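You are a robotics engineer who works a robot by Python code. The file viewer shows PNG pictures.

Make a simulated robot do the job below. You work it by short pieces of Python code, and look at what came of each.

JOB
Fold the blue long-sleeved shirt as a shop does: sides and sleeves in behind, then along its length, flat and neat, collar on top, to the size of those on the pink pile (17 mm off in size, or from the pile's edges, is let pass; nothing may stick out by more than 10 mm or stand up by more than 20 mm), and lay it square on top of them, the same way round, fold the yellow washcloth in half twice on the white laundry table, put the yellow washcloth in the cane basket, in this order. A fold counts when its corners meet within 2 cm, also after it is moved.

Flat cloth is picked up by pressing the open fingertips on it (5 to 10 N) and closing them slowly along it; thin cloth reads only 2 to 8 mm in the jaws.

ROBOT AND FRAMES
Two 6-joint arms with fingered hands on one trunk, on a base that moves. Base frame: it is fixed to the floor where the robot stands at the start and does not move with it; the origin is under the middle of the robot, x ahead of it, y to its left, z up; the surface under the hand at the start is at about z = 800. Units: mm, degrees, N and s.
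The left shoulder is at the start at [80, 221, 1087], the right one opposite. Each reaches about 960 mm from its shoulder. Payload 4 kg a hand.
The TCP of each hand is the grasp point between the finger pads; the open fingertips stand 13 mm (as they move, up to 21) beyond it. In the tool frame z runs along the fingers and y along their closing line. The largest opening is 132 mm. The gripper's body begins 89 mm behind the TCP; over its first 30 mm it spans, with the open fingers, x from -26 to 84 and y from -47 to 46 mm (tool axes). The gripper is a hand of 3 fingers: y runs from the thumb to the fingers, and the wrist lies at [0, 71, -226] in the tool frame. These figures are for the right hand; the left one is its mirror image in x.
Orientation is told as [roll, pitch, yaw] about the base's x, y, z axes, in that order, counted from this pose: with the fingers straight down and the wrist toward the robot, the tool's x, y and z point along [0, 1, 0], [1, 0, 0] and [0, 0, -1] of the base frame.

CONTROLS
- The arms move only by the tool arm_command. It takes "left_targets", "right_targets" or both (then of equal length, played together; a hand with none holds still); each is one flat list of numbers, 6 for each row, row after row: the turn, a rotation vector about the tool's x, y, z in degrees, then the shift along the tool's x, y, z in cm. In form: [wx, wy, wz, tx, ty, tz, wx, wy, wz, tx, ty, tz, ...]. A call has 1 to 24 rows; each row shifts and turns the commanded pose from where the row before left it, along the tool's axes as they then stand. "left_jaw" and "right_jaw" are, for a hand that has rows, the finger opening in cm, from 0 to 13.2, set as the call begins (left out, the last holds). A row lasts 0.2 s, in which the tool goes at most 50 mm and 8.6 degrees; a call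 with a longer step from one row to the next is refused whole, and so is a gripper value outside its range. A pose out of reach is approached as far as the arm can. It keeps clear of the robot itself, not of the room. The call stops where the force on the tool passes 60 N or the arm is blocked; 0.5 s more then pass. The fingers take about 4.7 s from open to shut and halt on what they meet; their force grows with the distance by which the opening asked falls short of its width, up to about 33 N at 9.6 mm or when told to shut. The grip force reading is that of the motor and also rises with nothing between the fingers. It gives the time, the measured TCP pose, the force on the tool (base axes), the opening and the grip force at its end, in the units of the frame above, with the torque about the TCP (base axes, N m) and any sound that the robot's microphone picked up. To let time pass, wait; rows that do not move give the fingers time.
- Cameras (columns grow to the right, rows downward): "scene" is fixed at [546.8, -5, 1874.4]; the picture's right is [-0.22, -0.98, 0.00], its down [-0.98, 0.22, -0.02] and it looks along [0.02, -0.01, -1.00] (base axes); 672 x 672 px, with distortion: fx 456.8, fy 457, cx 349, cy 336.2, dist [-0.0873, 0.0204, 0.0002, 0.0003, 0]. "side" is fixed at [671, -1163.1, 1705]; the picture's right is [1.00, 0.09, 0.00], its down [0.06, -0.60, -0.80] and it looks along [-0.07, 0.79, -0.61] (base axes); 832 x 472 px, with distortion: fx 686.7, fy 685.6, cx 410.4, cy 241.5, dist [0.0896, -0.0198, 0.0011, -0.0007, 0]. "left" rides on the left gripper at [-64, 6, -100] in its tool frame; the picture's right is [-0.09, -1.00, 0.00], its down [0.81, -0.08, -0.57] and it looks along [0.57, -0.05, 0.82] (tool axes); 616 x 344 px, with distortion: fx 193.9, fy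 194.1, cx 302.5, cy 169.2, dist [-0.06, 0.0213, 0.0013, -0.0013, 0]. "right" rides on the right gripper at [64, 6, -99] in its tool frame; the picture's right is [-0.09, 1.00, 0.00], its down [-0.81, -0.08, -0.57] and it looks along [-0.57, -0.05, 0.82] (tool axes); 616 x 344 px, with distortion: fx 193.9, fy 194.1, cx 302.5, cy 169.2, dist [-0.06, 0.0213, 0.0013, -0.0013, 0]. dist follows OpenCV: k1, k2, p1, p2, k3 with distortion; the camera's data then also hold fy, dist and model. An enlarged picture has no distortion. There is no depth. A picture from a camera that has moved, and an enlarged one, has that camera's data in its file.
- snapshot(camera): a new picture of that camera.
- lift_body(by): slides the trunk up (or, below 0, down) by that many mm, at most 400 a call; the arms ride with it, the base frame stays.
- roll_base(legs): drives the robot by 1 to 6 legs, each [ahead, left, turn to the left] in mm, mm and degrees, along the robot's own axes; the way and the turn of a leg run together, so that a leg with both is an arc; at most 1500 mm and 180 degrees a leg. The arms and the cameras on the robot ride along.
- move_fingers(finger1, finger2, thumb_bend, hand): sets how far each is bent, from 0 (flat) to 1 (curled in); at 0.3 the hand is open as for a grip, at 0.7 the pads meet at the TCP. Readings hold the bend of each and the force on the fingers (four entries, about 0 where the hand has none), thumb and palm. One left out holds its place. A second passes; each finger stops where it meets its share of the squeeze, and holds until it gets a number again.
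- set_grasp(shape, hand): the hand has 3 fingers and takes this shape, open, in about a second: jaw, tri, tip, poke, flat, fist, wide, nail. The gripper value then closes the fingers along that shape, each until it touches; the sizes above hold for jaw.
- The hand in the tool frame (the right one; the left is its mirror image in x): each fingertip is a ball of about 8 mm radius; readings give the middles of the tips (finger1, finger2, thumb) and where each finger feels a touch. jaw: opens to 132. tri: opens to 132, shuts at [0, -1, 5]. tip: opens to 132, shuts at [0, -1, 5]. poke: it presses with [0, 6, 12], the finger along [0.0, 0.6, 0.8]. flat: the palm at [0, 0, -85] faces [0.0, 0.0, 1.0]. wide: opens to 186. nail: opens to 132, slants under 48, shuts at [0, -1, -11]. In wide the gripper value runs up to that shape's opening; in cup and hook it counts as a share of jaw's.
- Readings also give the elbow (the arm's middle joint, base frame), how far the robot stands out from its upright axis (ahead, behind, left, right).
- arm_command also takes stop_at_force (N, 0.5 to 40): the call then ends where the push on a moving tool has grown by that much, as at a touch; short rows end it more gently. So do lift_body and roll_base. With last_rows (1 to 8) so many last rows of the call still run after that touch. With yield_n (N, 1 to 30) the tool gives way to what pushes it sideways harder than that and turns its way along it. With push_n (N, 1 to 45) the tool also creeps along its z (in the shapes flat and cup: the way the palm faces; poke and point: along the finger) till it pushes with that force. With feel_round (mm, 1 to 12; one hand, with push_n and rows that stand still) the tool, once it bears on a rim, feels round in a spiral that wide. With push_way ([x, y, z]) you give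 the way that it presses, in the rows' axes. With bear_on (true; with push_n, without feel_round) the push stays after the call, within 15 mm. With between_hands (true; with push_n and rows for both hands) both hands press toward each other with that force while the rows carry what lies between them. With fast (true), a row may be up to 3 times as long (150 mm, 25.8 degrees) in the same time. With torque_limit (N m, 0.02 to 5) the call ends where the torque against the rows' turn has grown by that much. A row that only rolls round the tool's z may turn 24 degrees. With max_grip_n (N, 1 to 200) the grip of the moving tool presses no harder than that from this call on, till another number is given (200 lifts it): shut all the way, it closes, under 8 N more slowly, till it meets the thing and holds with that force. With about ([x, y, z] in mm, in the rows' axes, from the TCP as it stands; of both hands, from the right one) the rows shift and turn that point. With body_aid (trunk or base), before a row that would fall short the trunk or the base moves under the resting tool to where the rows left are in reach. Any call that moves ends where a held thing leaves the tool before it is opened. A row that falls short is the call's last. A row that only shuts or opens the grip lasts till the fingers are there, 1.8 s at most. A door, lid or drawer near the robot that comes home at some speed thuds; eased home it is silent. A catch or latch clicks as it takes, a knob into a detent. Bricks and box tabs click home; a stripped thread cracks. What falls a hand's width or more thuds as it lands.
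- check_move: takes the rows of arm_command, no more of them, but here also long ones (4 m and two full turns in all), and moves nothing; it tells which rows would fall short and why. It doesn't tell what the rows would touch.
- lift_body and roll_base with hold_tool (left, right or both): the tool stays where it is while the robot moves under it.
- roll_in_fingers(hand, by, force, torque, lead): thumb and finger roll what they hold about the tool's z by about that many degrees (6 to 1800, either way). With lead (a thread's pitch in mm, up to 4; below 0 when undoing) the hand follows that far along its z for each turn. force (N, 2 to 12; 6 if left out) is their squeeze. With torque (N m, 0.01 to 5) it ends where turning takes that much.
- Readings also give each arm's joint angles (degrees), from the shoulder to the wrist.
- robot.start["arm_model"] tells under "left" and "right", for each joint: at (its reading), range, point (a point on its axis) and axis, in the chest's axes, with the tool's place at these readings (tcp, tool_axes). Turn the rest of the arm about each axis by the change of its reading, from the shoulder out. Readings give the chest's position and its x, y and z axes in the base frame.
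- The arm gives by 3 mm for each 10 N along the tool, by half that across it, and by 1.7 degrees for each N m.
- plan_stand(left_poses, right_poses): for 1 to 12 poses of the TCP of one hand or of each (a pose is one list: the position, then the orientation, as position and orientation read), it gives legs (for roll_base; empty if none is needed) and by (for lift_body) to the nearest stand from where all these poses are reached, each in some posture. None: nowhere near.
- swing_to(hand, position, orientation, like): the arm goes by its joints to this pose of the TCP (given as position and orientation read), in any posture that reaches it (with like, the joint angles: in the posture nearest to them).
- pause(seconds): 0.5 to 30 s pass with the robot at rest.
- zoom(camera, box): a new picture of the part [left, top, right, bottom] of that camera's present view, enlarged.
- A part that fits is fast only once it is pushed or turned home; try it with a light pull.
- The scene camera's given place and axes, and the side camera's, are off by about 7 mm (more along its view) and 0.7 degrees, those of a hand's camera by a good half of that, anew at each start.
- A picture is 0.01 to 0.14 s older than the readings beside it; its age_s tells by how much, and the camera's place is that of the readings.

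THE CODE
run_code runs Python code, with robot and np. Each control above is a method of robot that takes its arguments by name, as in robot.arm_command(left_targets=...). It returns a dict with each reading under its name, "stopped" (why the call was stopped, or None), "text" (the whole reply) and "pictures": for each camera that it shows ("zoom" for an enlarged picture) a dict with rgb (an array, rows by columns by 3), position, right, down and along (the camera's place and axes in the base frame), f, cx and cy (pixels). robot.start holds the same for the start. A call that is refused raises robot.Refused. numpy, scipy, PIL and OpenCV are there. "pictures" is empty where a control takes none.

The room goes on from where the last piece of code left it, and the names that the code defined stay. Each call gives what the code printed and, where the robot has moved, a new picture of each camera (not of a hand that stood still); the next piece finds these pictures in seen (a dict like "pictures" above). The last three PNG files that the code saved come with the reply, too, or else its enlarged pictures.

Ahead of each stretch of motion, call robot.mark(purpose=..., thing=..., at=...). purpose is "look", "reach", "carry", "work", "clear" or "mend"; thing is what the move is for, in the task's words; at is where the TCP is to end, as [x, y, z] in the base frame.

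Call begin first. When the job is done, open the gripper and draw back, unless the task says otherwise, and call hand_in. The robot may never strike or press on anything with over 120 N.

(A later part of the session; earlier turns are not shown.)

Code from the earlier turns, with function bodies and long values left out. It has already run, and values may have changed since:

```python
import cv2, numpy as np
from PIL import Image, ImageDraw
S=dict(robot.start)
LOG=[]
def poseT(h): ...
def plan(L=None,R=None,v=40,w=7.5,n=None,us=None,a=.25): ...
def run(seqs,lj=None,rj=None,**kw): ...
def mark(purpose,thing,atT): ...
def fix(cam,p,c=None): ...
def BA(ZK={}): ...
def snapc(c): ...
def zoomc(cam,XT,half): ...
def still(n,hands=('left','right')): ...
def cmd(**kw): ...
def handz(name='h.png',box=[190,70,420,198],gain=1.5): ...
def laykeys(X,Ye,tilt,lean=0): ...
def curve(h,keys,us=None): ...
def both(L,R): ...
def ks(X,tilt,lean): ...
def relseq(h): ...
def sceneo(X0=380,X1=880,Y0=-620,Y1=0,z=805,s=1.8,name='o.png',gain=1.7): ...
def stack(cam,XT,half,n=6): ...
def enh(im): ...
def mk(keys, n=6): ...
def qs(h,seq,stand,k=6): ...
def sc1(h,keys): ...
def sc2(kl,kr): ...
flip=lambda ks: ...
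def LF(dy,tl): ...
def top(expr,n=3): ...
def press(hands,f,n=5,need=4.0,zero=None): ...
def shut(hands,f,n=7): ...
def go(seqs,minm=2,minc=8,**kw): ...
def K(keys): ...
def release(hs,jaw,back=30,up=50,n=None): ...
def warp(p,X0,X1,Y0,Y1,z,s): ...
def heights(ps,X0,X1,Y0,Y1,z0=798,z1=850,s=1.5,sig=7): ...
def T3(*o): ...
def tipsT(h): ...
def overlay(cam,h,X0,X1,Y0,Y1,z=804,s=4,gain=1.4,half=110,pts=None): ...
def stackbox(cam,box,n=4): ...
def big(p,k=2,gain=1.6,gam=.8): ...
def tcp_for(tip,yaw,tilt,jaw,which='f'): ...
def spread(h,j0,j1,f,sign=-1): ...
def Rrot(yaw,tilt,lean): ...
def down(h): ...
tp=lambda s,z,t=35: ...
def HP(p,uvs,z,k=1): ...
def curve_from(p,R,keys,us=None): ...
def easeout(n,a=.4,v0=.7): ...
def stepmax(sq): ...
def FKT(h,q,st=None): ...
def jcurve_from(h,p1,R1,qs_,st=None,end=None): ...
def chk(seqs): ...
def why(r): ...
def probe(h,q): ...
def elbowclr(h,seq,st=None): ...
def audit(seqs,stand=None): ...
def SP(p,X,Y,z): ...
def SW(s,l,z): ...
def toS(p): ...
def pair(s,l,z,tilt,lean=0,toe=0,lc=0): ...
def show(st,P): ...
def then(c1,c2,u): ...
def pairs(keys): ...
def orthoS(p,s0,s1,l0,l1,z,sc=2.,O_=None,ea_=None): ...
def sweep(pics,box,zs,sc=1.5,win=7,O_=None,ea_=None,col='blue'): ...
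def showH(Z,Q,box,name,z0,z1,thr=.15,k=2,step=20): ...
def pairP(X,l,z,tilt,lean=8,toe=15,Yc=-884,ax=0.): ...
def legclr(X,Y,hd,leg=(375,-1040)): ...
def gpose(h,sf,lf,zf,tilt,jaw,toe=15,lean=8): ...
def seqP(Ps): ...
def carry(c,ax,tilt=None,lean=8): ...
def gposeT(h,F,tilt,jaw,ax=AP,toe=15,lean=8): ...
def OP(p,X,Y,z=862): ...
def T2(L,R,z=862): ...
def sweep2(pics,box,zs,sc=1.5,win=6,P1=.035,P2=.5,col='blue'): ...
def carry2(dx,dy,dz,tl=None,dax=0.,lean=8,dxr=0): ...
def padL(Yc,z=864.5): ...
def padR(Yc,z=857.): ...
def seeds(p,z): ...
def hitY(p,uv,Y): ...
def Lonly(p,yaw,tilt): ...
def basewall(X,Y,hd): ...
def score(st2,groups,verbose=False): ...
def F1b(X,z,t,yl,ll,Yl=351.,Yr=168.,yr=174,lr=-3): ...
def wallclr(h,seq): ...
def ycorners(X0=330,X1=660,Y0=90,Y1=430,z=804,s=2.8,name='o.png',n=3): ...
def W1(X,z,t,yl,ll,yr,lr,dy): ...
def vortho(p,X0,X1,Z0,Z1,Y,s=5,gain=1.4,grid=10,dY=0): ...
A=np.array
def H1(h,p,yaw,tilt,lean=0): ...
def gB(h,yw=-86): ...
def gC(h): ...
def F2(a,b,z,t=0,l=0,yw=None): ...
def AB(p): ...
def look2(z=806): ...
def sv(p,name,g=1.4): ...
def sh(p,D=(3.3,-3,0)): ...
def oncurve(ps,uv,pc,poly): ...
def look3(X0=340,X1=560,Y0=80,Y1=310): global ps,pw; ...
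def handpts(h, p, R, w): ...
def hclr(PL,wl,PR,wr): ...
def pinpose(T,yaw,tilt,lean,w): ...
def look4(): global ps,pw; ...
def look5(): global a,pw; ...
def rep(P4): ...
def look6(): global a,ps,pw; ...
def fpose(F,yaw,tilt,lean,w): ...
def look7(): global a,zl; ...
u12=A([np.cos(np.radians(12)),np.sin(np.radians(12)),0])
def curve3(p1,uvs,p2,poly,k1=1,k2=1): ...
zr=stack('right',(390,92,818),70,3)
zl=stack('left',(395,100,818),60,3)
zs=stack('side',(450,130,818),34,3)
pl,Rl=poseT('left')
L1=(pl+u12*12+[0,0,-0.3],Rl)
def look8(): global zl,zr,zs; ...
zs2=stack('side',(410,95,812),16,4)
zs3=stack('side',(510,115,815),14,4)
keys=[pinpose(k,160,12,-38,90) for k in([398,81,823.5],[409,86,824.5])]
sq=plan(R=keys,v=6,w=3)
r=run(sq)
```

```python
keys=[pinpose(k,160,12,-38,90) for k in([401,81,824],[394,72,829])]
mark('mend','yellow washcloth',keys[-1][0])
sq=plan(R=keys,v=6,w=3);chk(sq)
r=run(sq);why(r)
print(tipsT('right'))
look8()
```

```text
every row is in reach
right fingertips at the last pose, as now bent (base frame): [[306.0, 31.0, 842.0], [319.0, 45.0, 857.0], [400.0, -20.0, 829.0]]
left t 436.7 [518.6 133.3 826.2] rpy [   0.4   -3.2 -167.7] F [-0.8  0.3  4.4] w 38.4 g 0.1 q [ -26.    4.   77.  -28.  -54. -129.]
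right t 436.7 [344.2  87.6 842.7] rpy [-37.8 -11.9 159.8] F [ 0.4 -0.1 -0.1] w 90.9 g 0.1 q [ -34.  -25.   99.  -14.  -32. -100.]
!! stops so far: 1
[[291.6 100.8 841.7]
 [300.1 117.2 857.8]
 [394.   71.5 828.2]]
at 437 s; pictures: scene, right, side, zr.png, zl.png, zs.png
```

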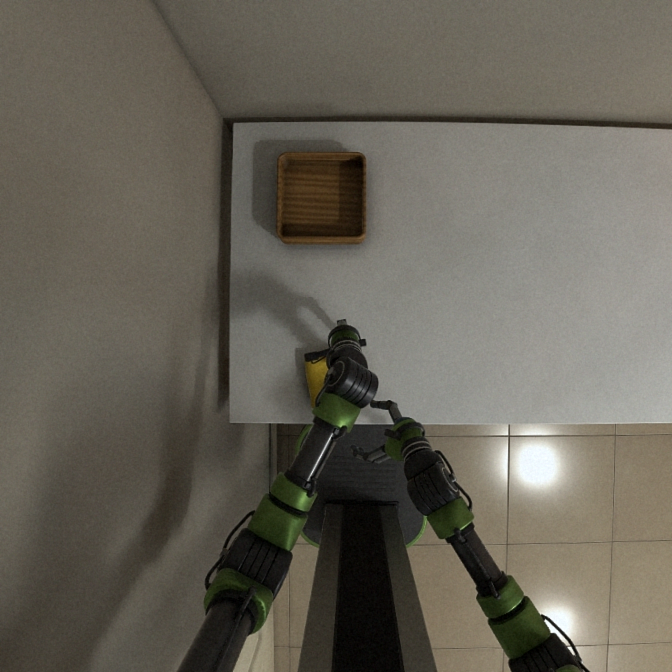

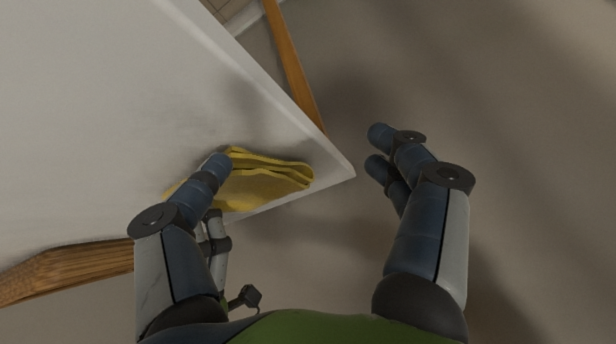

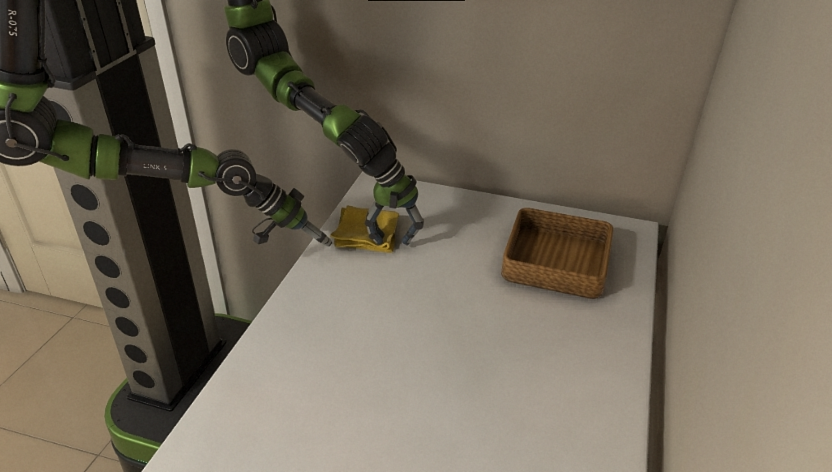

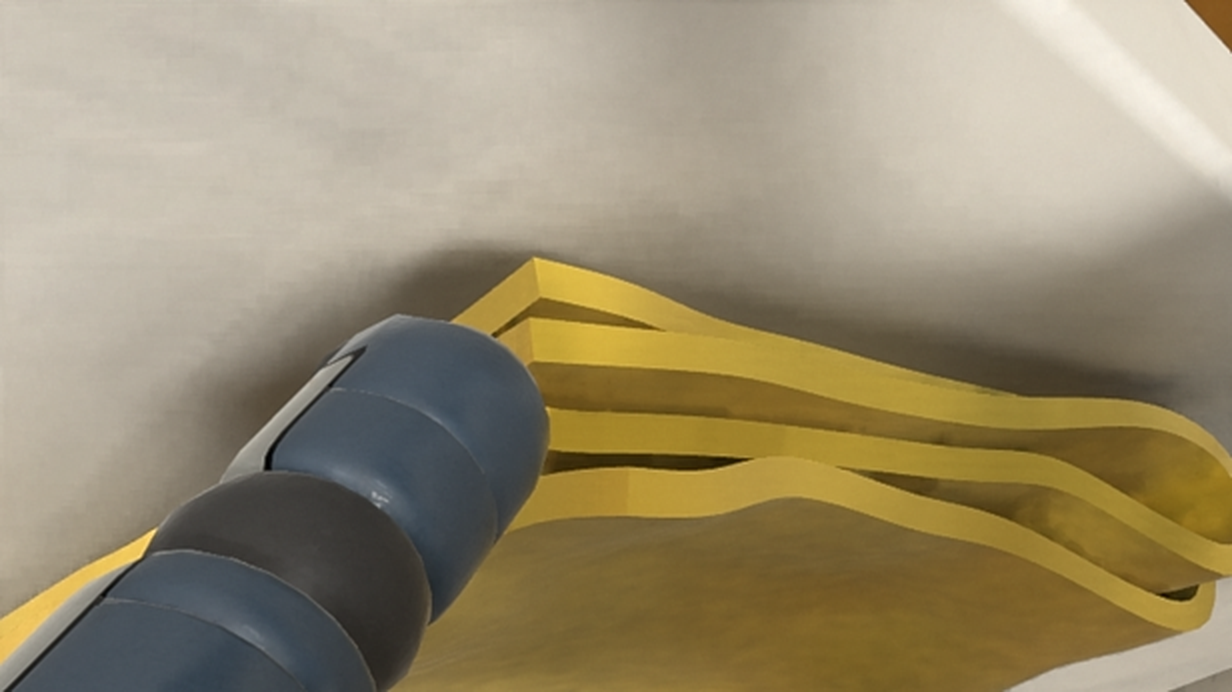

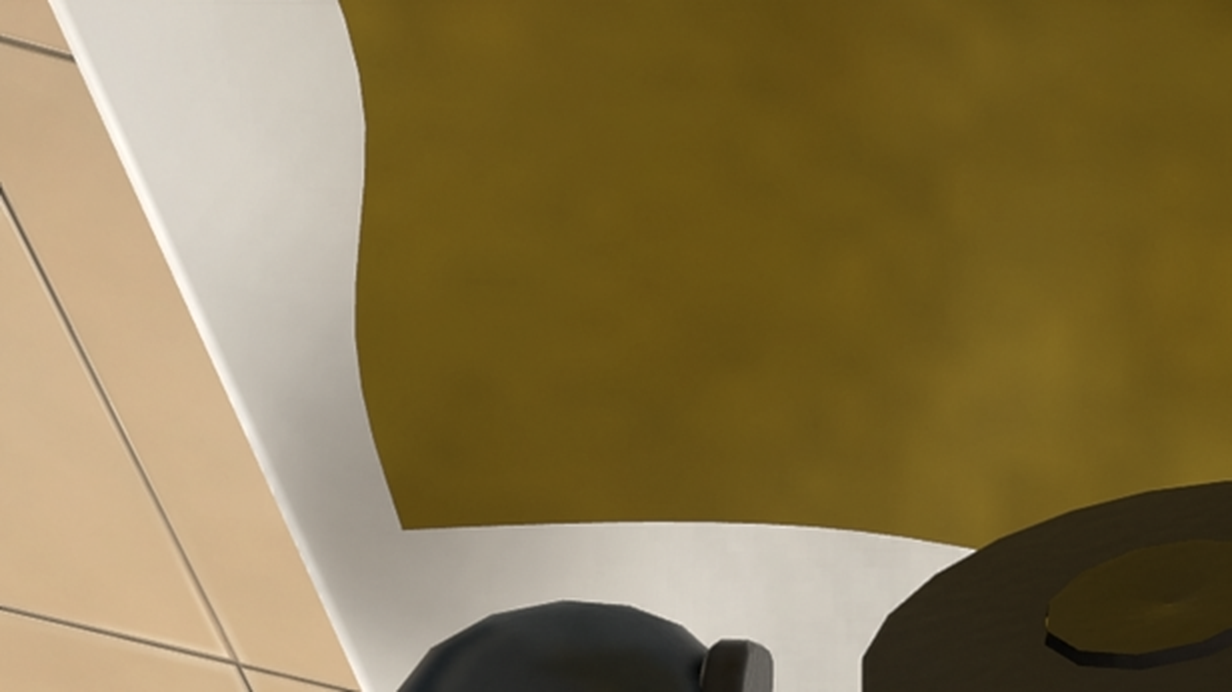

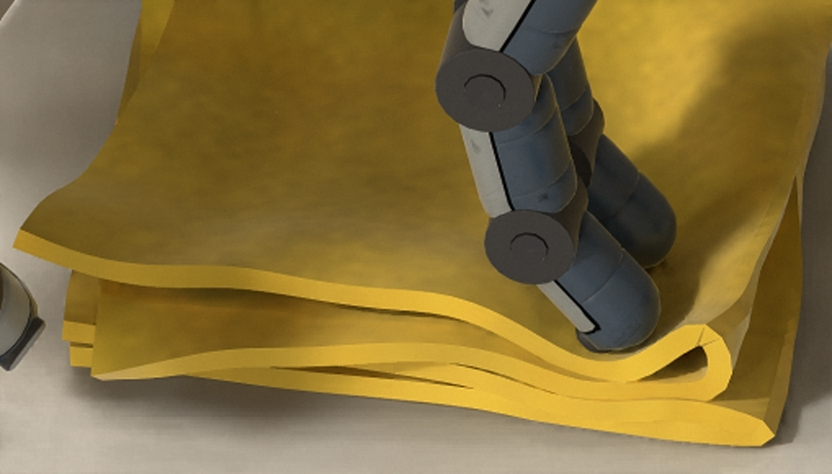

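```python
print('top',T3((zl,(201,264)),(zr,(314,258))), T3((zl,(201,264)),(sh(zs),(20,231))))
print('2nd',T3((sh(zs),(62,323)),(zr,(266.5,181))),[HP(sh(zs),[(62,323)],z) for z in(809,811,813)],[HP(zr,[(533,362)],z,2) for z in(809,811,813)])
print('bot',T3((sh(zs),(71,349)),(zr,(270,149))),[HP(sh(zs),[(71,366)],z) for z in(800.7,802)],[HP(zr,[(535,258)],z,2) for z in(800.7,802)])
print('inner',[HP(sh(zs),[(93,373)],z) for z in(809,812,815)])
print('top edge',[HP(sh(zs),[(120,268),(230,268),(440,296)],z) for z in(822,826)])
```

```text
top (array([393.8,  93.5, 832.3]), np.float64(0.4)) (array([392.3,  91.8, 830.2]), np.float64(1.0))
2nd (array([400.5,  91.1, 813.3]), np.float64(1.5)) [array([[398.9,  93.9, 809. ]]), array([[400. ,  91.5, 811. ]]), array([[401.2,  89.1, 813. ]])] [array([[407.6, 100.8, 809. ]]), array([[405. ,  97.6, 811. ]]), array([[402.3,  94.4, 813. ]])]
bot (array([400.6,  93.9, 805.6]), np.float64(1.6)) [array([[400.7,  92.6, 800.7]]), array([[401.5,  91.1, 802. ]])] [array([[402.3,  97.4, 800.7]]), array([[400.8,  95.5, 802. ]])]
inner [array([[410. ,  82.2, 809. ]]), array([[411.7,  78.7, 812. ]]), array([[413.4,  75.1, 815. ]])]
top edge [array([[409.6,  96.7, 822. ],
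       [428. , 103.2, 822. ],
       [466.2, 108.1, 822. ]]), array([[411.9,  91.8, 826. ],
       [430.2,  98.4, 826. ],
       [468.2, 103.2, 826. ]])]
at 437 s; pictures: none, as the robot has not moved
```

```python
keys=[pinpose(k,160,12,-38,90) for k in([408,78,827],[415.5,85,822],[416,88.5,818],[416.3,91,814.5])]
mark('mend','yellow washcloth',keys[-1][0])
sq=plan(R=keys,v=5,w=3);chk(sq)
r=run(sq);why(r)
print(tipsT('right'),S['right_touch'])
look8()
```

```text
every row is in reach
right fingertips at the last pose, as now bent (base frame): [[332.0, 45.0, 828.0], [345.0, 58.0, 844.0], [426.0, -7.0, 815.0]]
left t 439.3 [518.5 133.3 826.3] rpy [   0.4   -3.2 -167.7] F [-0.6  0.4  4.3] w 38.1 g 0.1 q [ -27.    4.   77.  -28.  -54. -129.]
right t 439.3 [366.4 106.6 829.6] rpy [-38.3 -12.  160.5] F [ 0.4 -1.1  1.5] w 90.9 g 0.0 q [ -34.  -20.   93.  -14.  -30. -100.]
!! stops so far: 1
[[313.8 119.2 828.6]
 [322.  135.6 844.9]
 [416.5  91.2 815. ]] [None, None, [4.9, -60.7, 13.8]]
at 439 s; pictures: scene, right, side, zr.png, zl.png, zs.png
```

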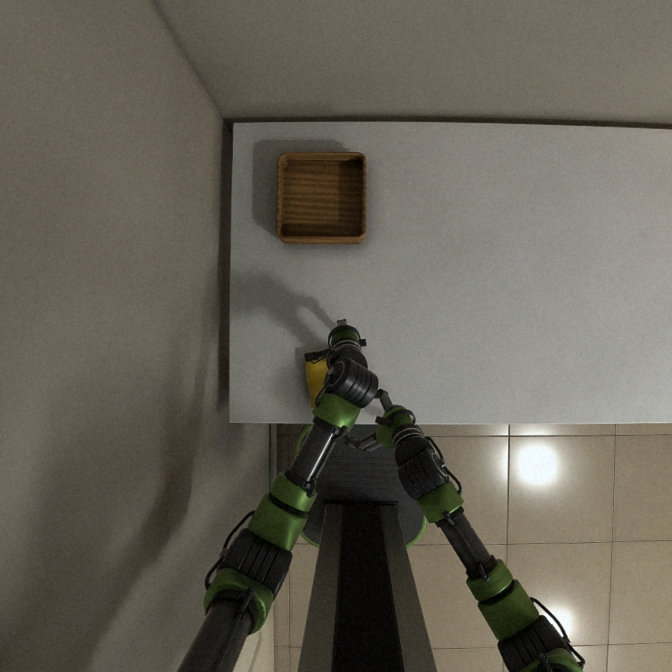

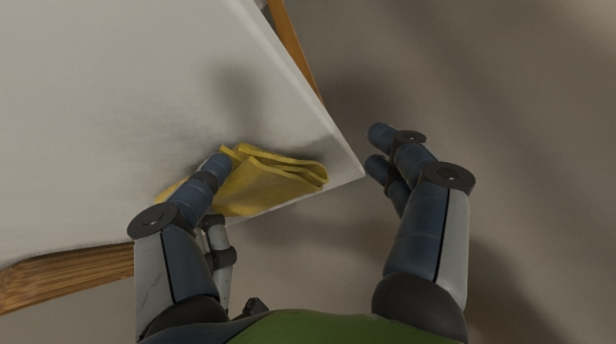

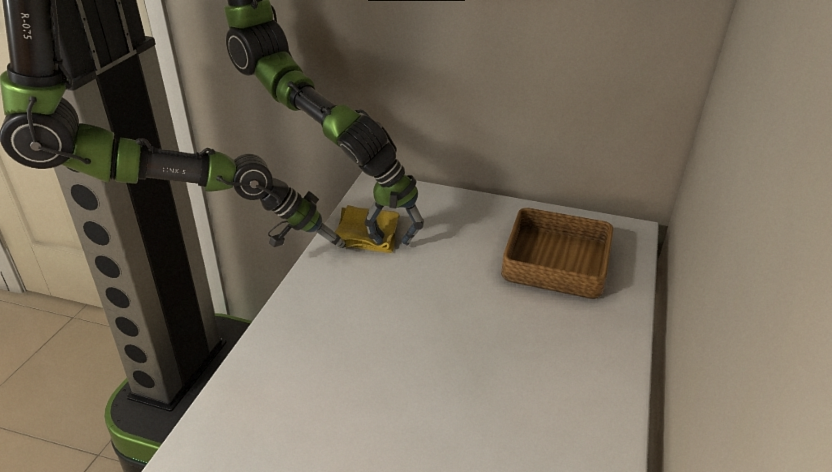

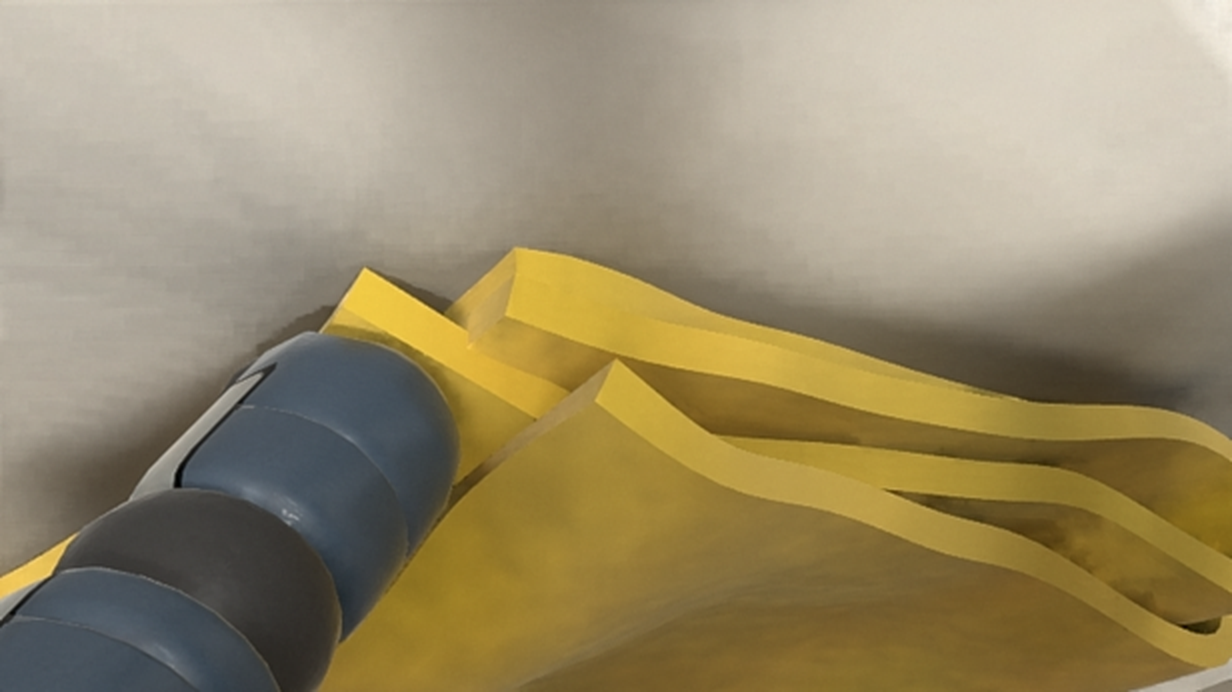

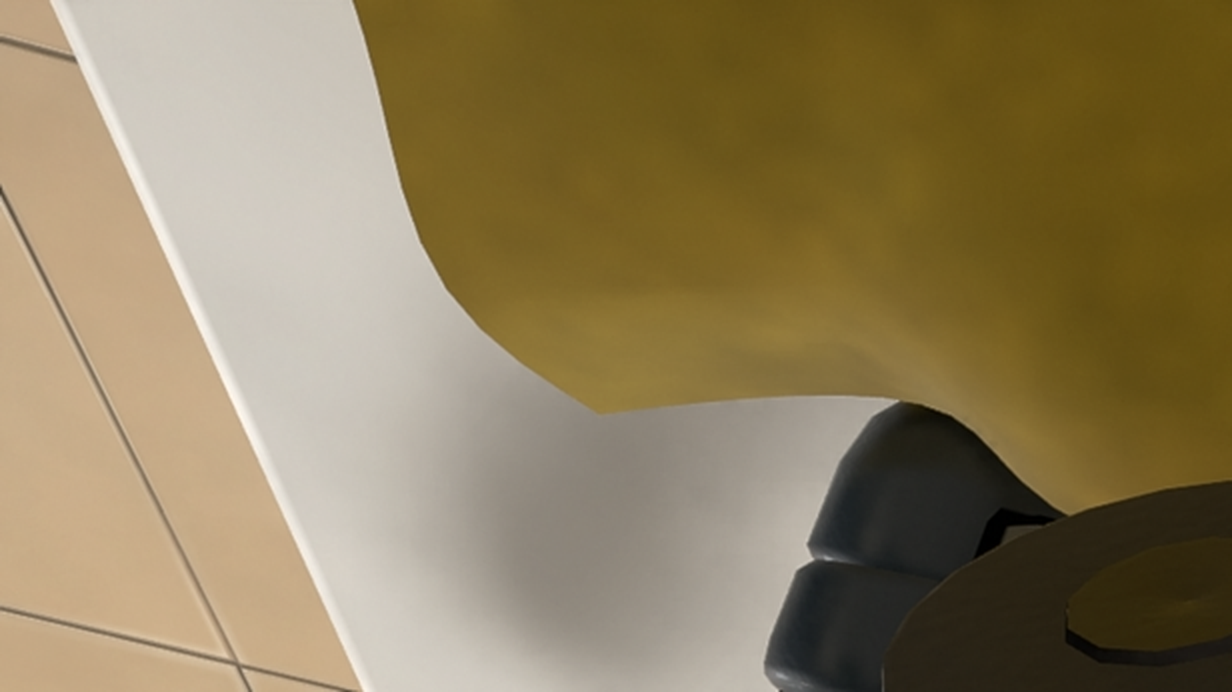

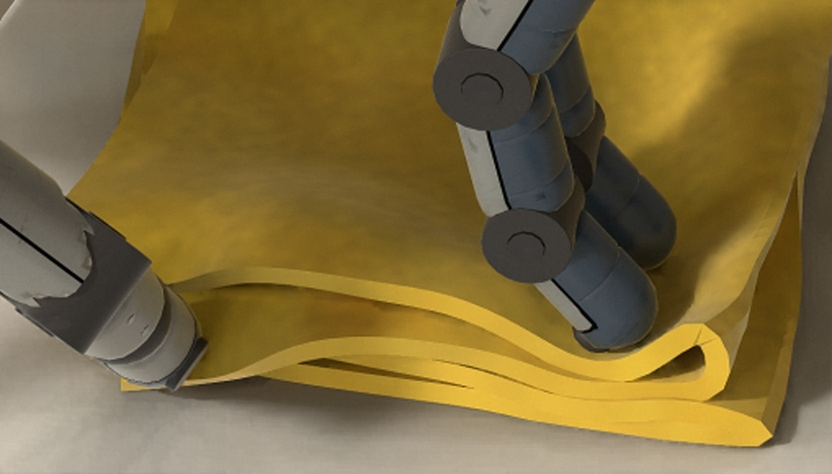

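```python
k1=pinpose([416.3,85.5,813.8],160,12,-38,90)
mark('mend','yellow washcloth',k1[0])
r=run(plan(R=[k1],v=3,w=3));why(r)
print(tipsT('right'),S['right_touch'])
look8()
```

```text
left t 440.2 [518.6 133.3 826.2] rpy [   0.4   -3.2 -167.7] F [-0.8  0.2  4.3] w 38.7 g 0.1 q [ -27.    4.   77.  -28.  -54. -129.]
right t 440.2 [366.1 100.5 827.5] rpy [-37.9 -11.9 159.9] F [ 0.1 -0.1  0.3] w 88.3 g 0.0 q [ -34.  -20.   93.  -14.  -30. -100.]
!! stops so far: 1
[[313.6 113.5 826.5]
 [322.  130.  842.7]
 [415.6  84.2 813.7]] [None, None, [4.9, -60.7, 13.8]]
at 440 s; pictures: scene, right, side, zr.png, zl.png, zs.png
```

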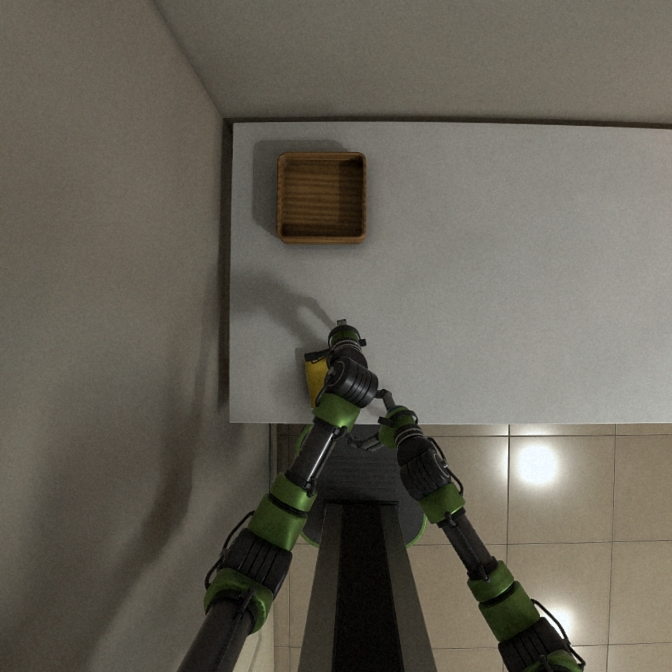

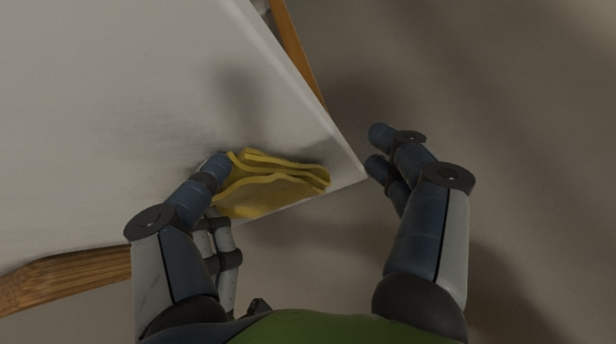

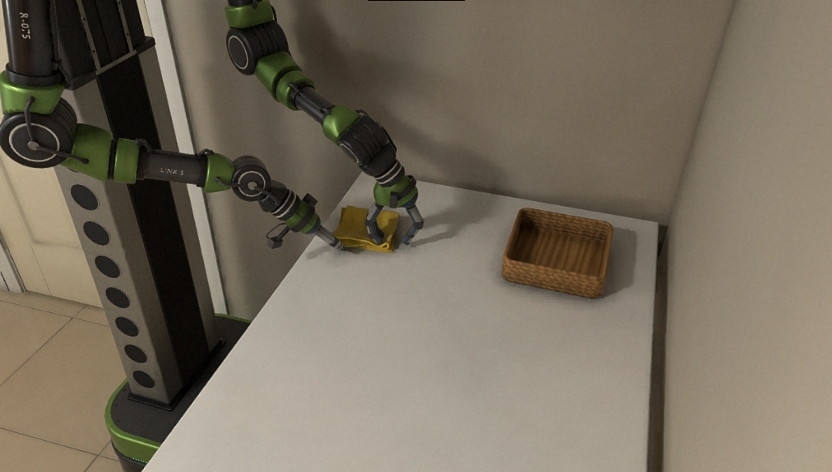

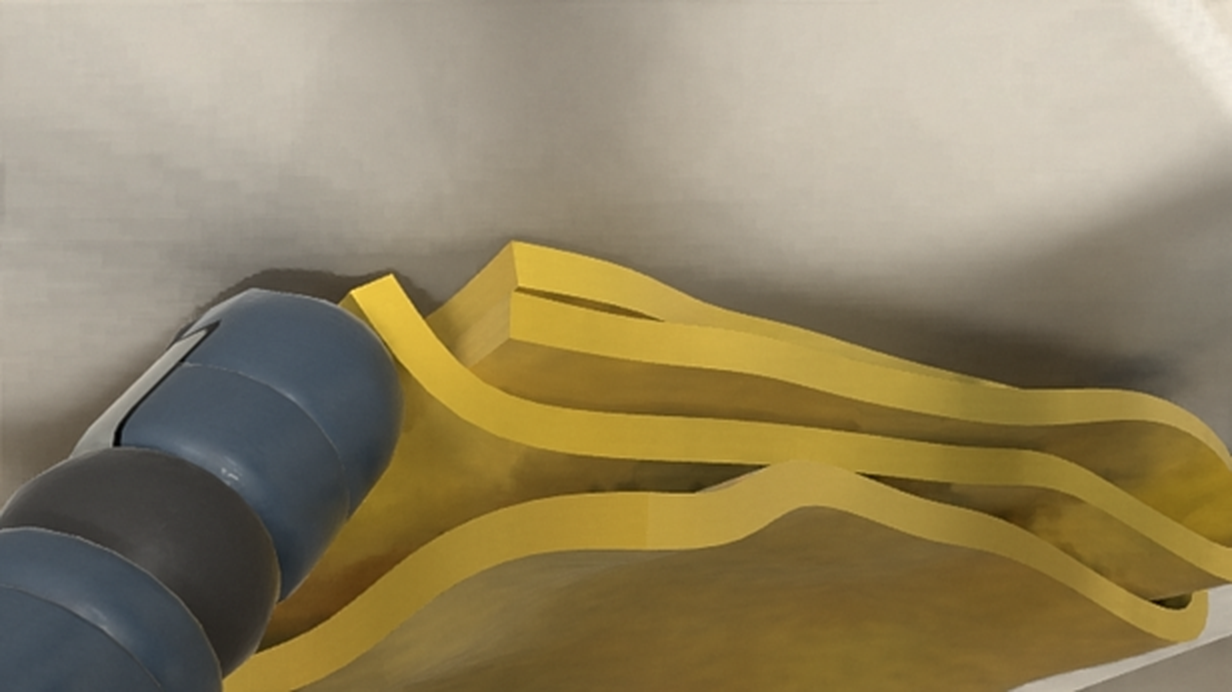

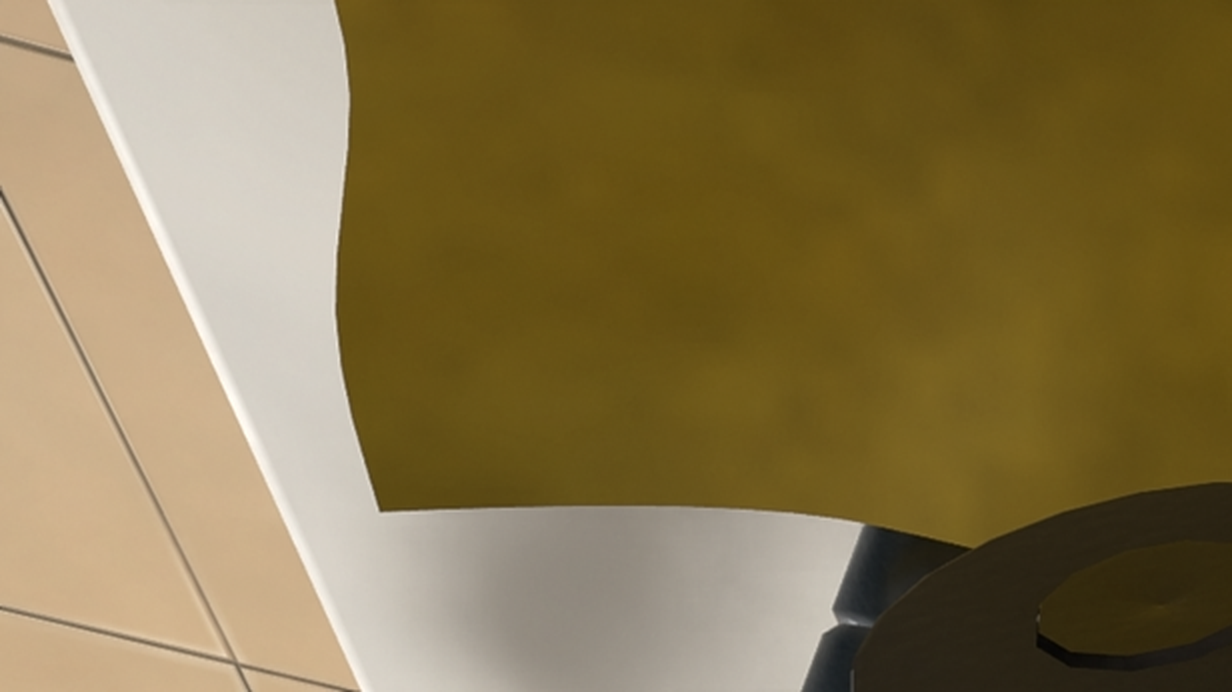

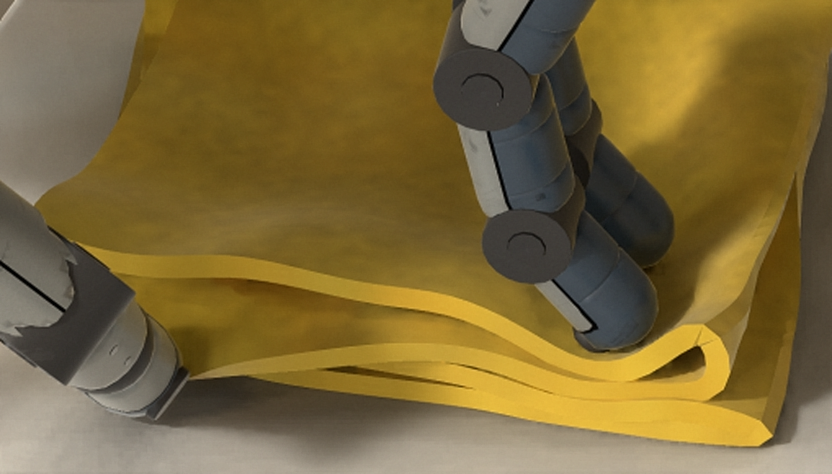

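```python
keys=[pinpose(k,160,12,-38,90) for k in([415.5,82,820],[416,83.5,825],[416.3,89,823],[416.3,91.8,818],[416.3,92,814])]
mark('mend','yellow washcloth',keys[-1][0])
r=run(plan(R=keys,v=5,w=3));why(r)
print(tipsT('right'),S['right_touch'])
look8()
```

```text
left t 442.3 [518.3 133.3 826.2] rpy [   0.4   -3.2 -167.7] F [-1.3  0.1  3.9] w 38.7 g 0.0 q [ -27.    4.   77.  -28.  -54. -129.]
right t 442.3 [367.  108.2 829.5] rpy [-37.9 -11.8 159.9] F [ 0.7 -1.   2.4] w 90.9 g 0.1 q [-35. -20.  93. -16. -31. -97.]
!! stops so far: 1
[[314.4 121.2 828.4]
 [322.9 137.7 844.6]
 [417.2  92.1 815.7]] [None, None, [4.9, -60.7, 13.8]]
at 442 s; pictures: scene, right, side, zr.png, zl.png, zs.png
```

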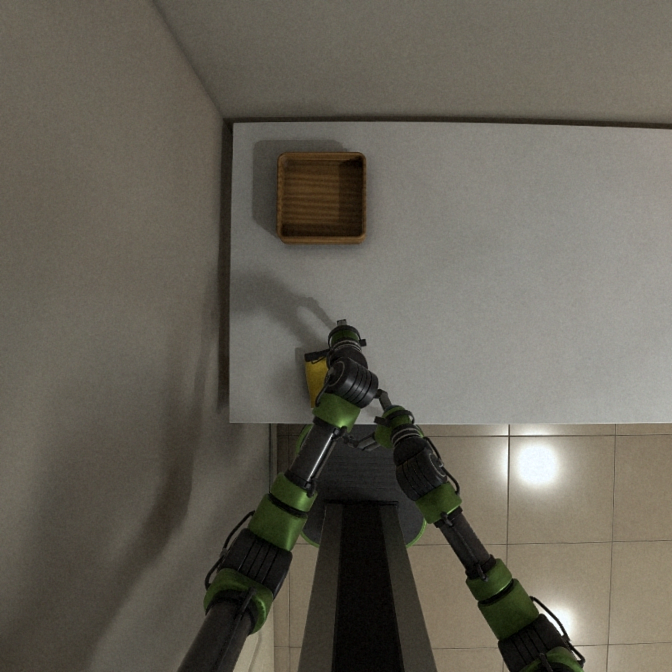

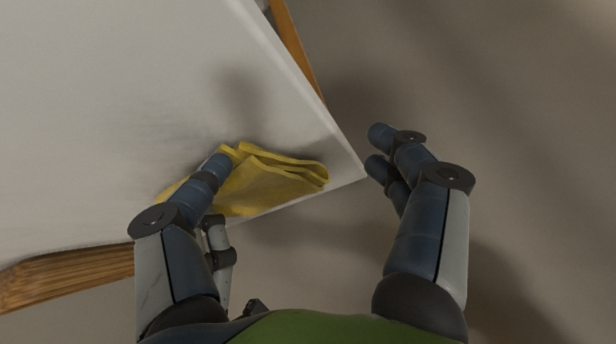

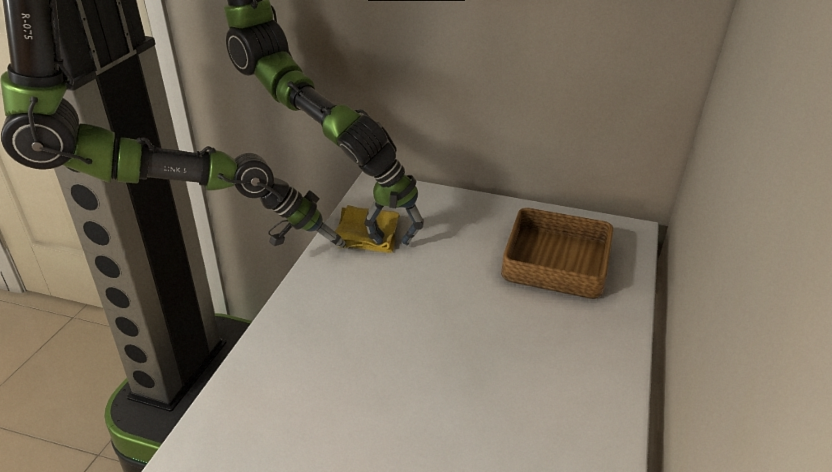

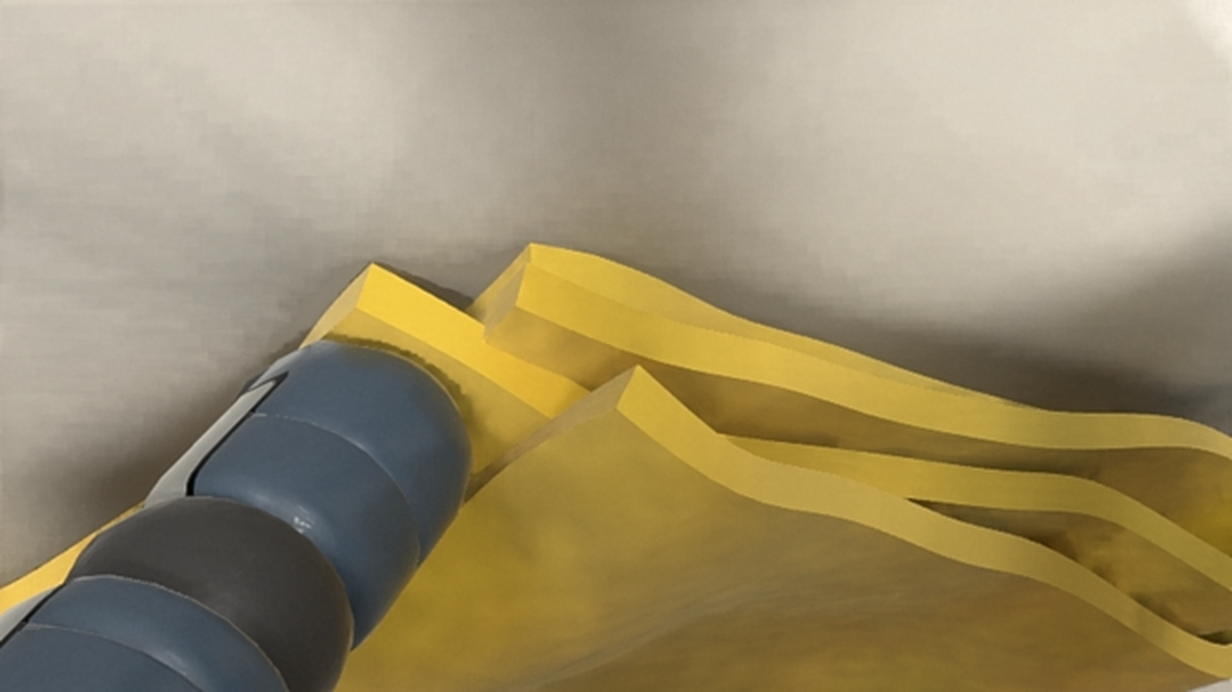

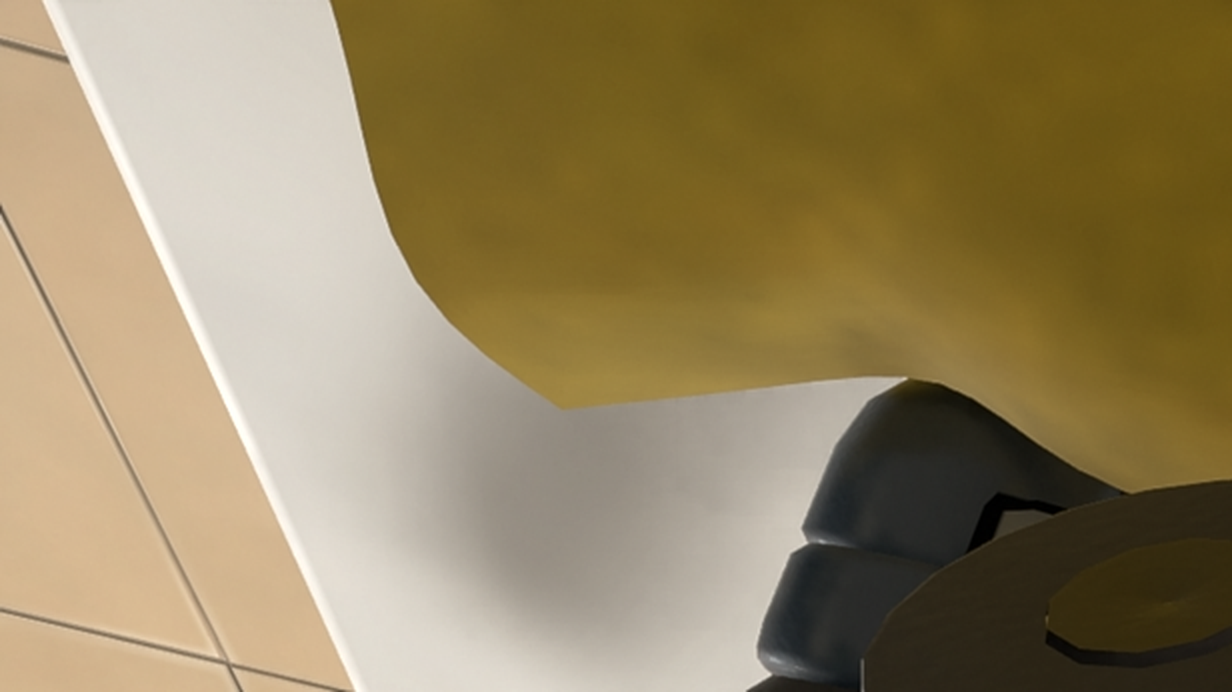

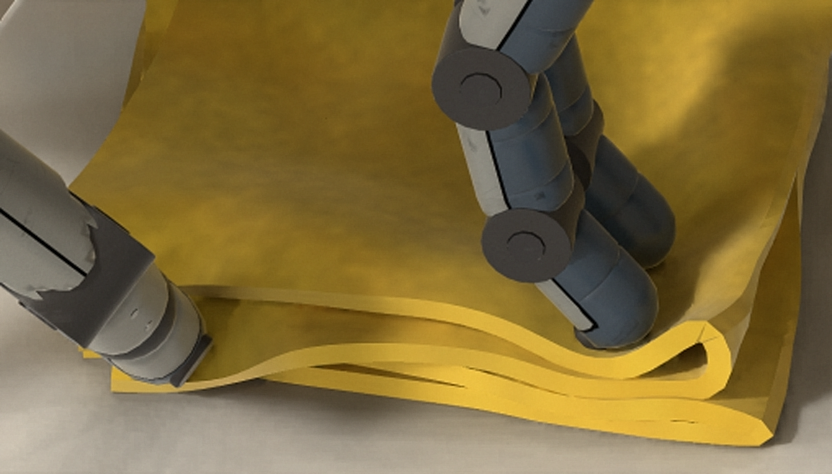

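```python
def LF(X,z): return fpose([X,127.9+(X-490.1)*0.2126,z],192,3,0,38)
pr,Rr=poseT('right')
keys=[LF(493,828),LF(499,833),LF(505,834),LF(509.5,832.5)]
mark('mend','yellow washcloth',keys[-1][0])
r=run(plan(L=keys,R=[(pr+[0,0.3,-1.8],Rr)],v=4,w=3));why(r)
print(tipsT('left'),tipsT('right'),S['right_touch'])
zs3=stack('side',(510,115,815),14,3);sv(zs3,'zs3.png',1.5)
zr=stack('right',(400,92,818),70,3)
Image.fromarray(np.clip(zr['rgb']*1.6,0,255).astype(np.uint8)).resize((1232,692),Image.LANCZOS).save('zr.png')
zs=stack('side',(460,130,818),36,3);sv(zs,'zs.png',1.4)
```

```text
left t 444.6 [535.5 138.1 835.5] rpy [  -0.1   -2.7 -168.1] F [-1.5 -0.3  1.5] w 38.4 g 0.0 q [ -25.    6.   76.  -27.  -54. -132.]
right t 444.6 [366.9 107.9 828.1] rpy [-37.9 -11.6 159.8] F [ 0.1 -1.9  4.4] w 90.9 g 0.1 q [-35. -20.  93. -16. -31. -97.]
!! stops so far: 1
[[506.7 144.8 831.2]
 [510.4 121.1 831.8]
 [564.  143.8 830.4]] [[314.4 121.1 826.8]
 [322.8 137.6 843. ]
 [417.2  91.8 814.5]] [None, None, [4.9, -60.7, 13.8]]
at 445 s; pictures: scene, left, side, zs3.png, zr.png, zs.png
```

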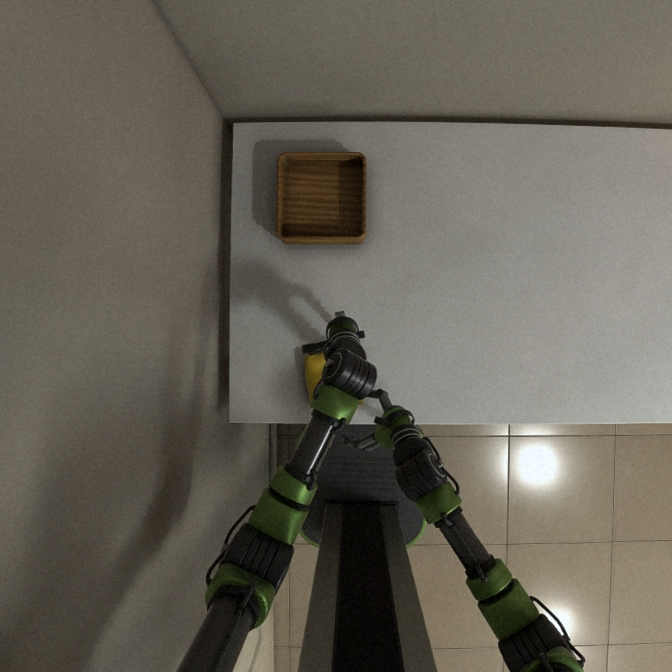

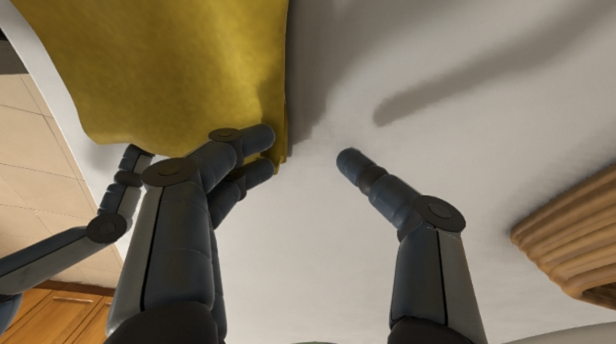

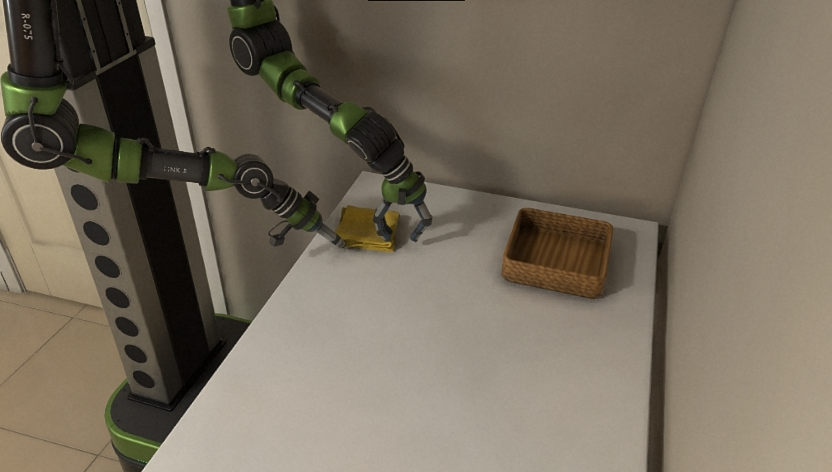

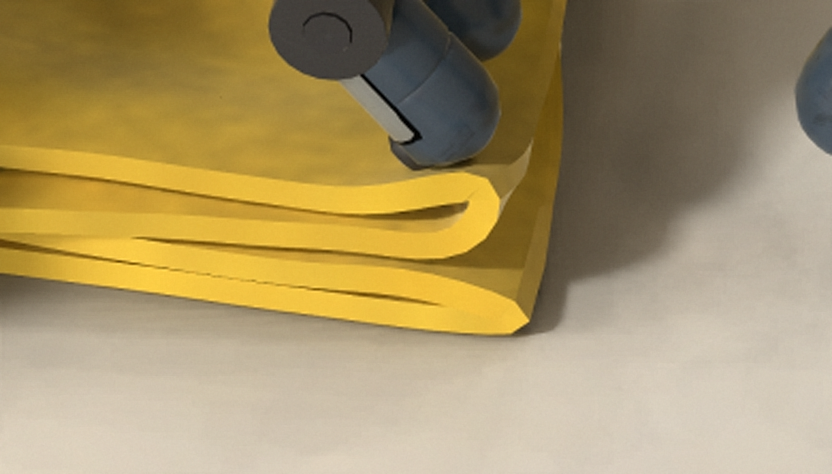

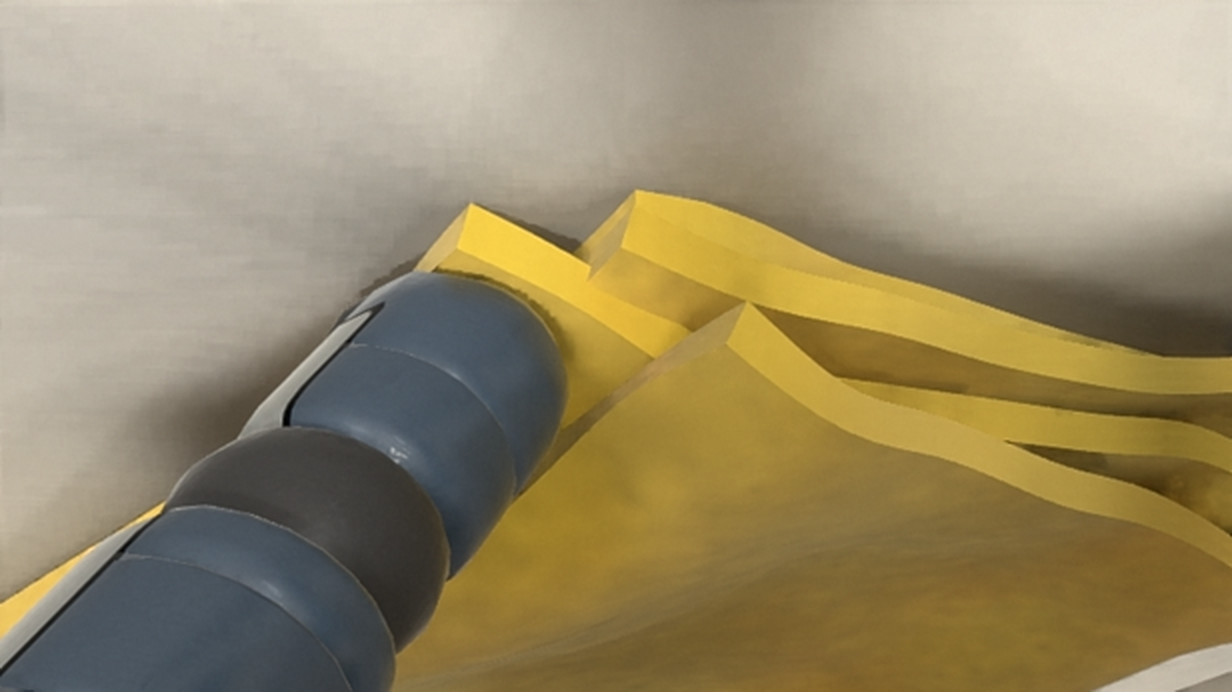

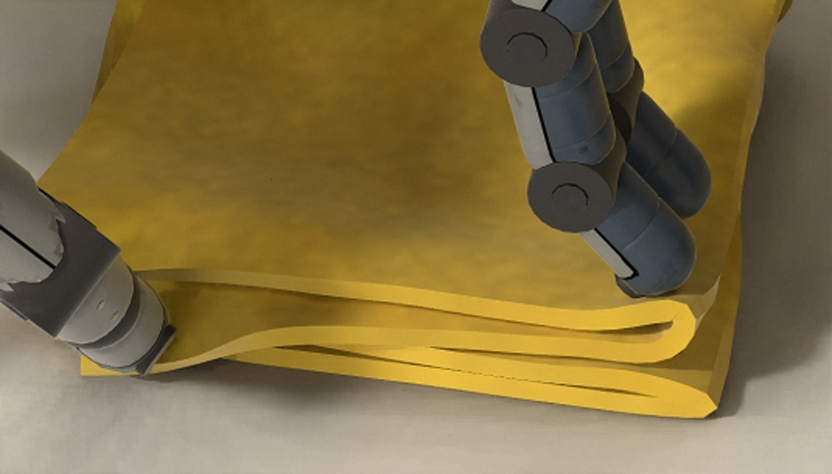

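```python
keys=[LF(512.5,828),LF(515.5,824),LF(517,821)]
mark('mend','yellow washcloth',keys[-1][0])
r=run(plan(L=keys,v=3,w=3));why(r)
print(tipsT('left'),tipsT('right'),S['right_touch'])
def look9():
    global zs3,zr,zs
    zs3=stack('side',(510,115,815),14,3);sv(zs3,'zs3.png',1.5)
    zr=stack('right',(400,92,818),70,3)
    Image.fromarray(np.clip(zr['rgb']*1.6,0,255).astype(np.uint8)).resize((1232,692),Image.LANCZOS).save('zr.png')
    zs=stack('side',(460,130,818),36,3);sv(zs,'zs.png',1.4)
look9()
```

```text
left t 446.5 [544.  139.3 824.7] rpy [  -0.2   -3.3 -168.1] F [-1.   0.1  2.5] w 39.4 g 0.1 q [ -24.    8.   72.  -27.  -52. -132.]
right t 446.5 [366.9 108.  828.1] rpy [-37.9 -11.6 159.8] F [-0.5 -1.9  4.8] w 90.9 g 0.0 q [-35. -20.  93. -16. -31. -97.]
!! stops so far: 1
[[513.5 145.4 821.6]
 [518.8 122.3 821.3]
 [572.4 145.  819.3]] [[314.4 121.2 826.8]
 [322.8 137.7 843. ]
 [417.2  91.9 814.5]] [None, None, [4.9, -60.7, 13.8]]
at 446 s; pictures: scene, left, side, zs3.png, zr.png, zs.png
```

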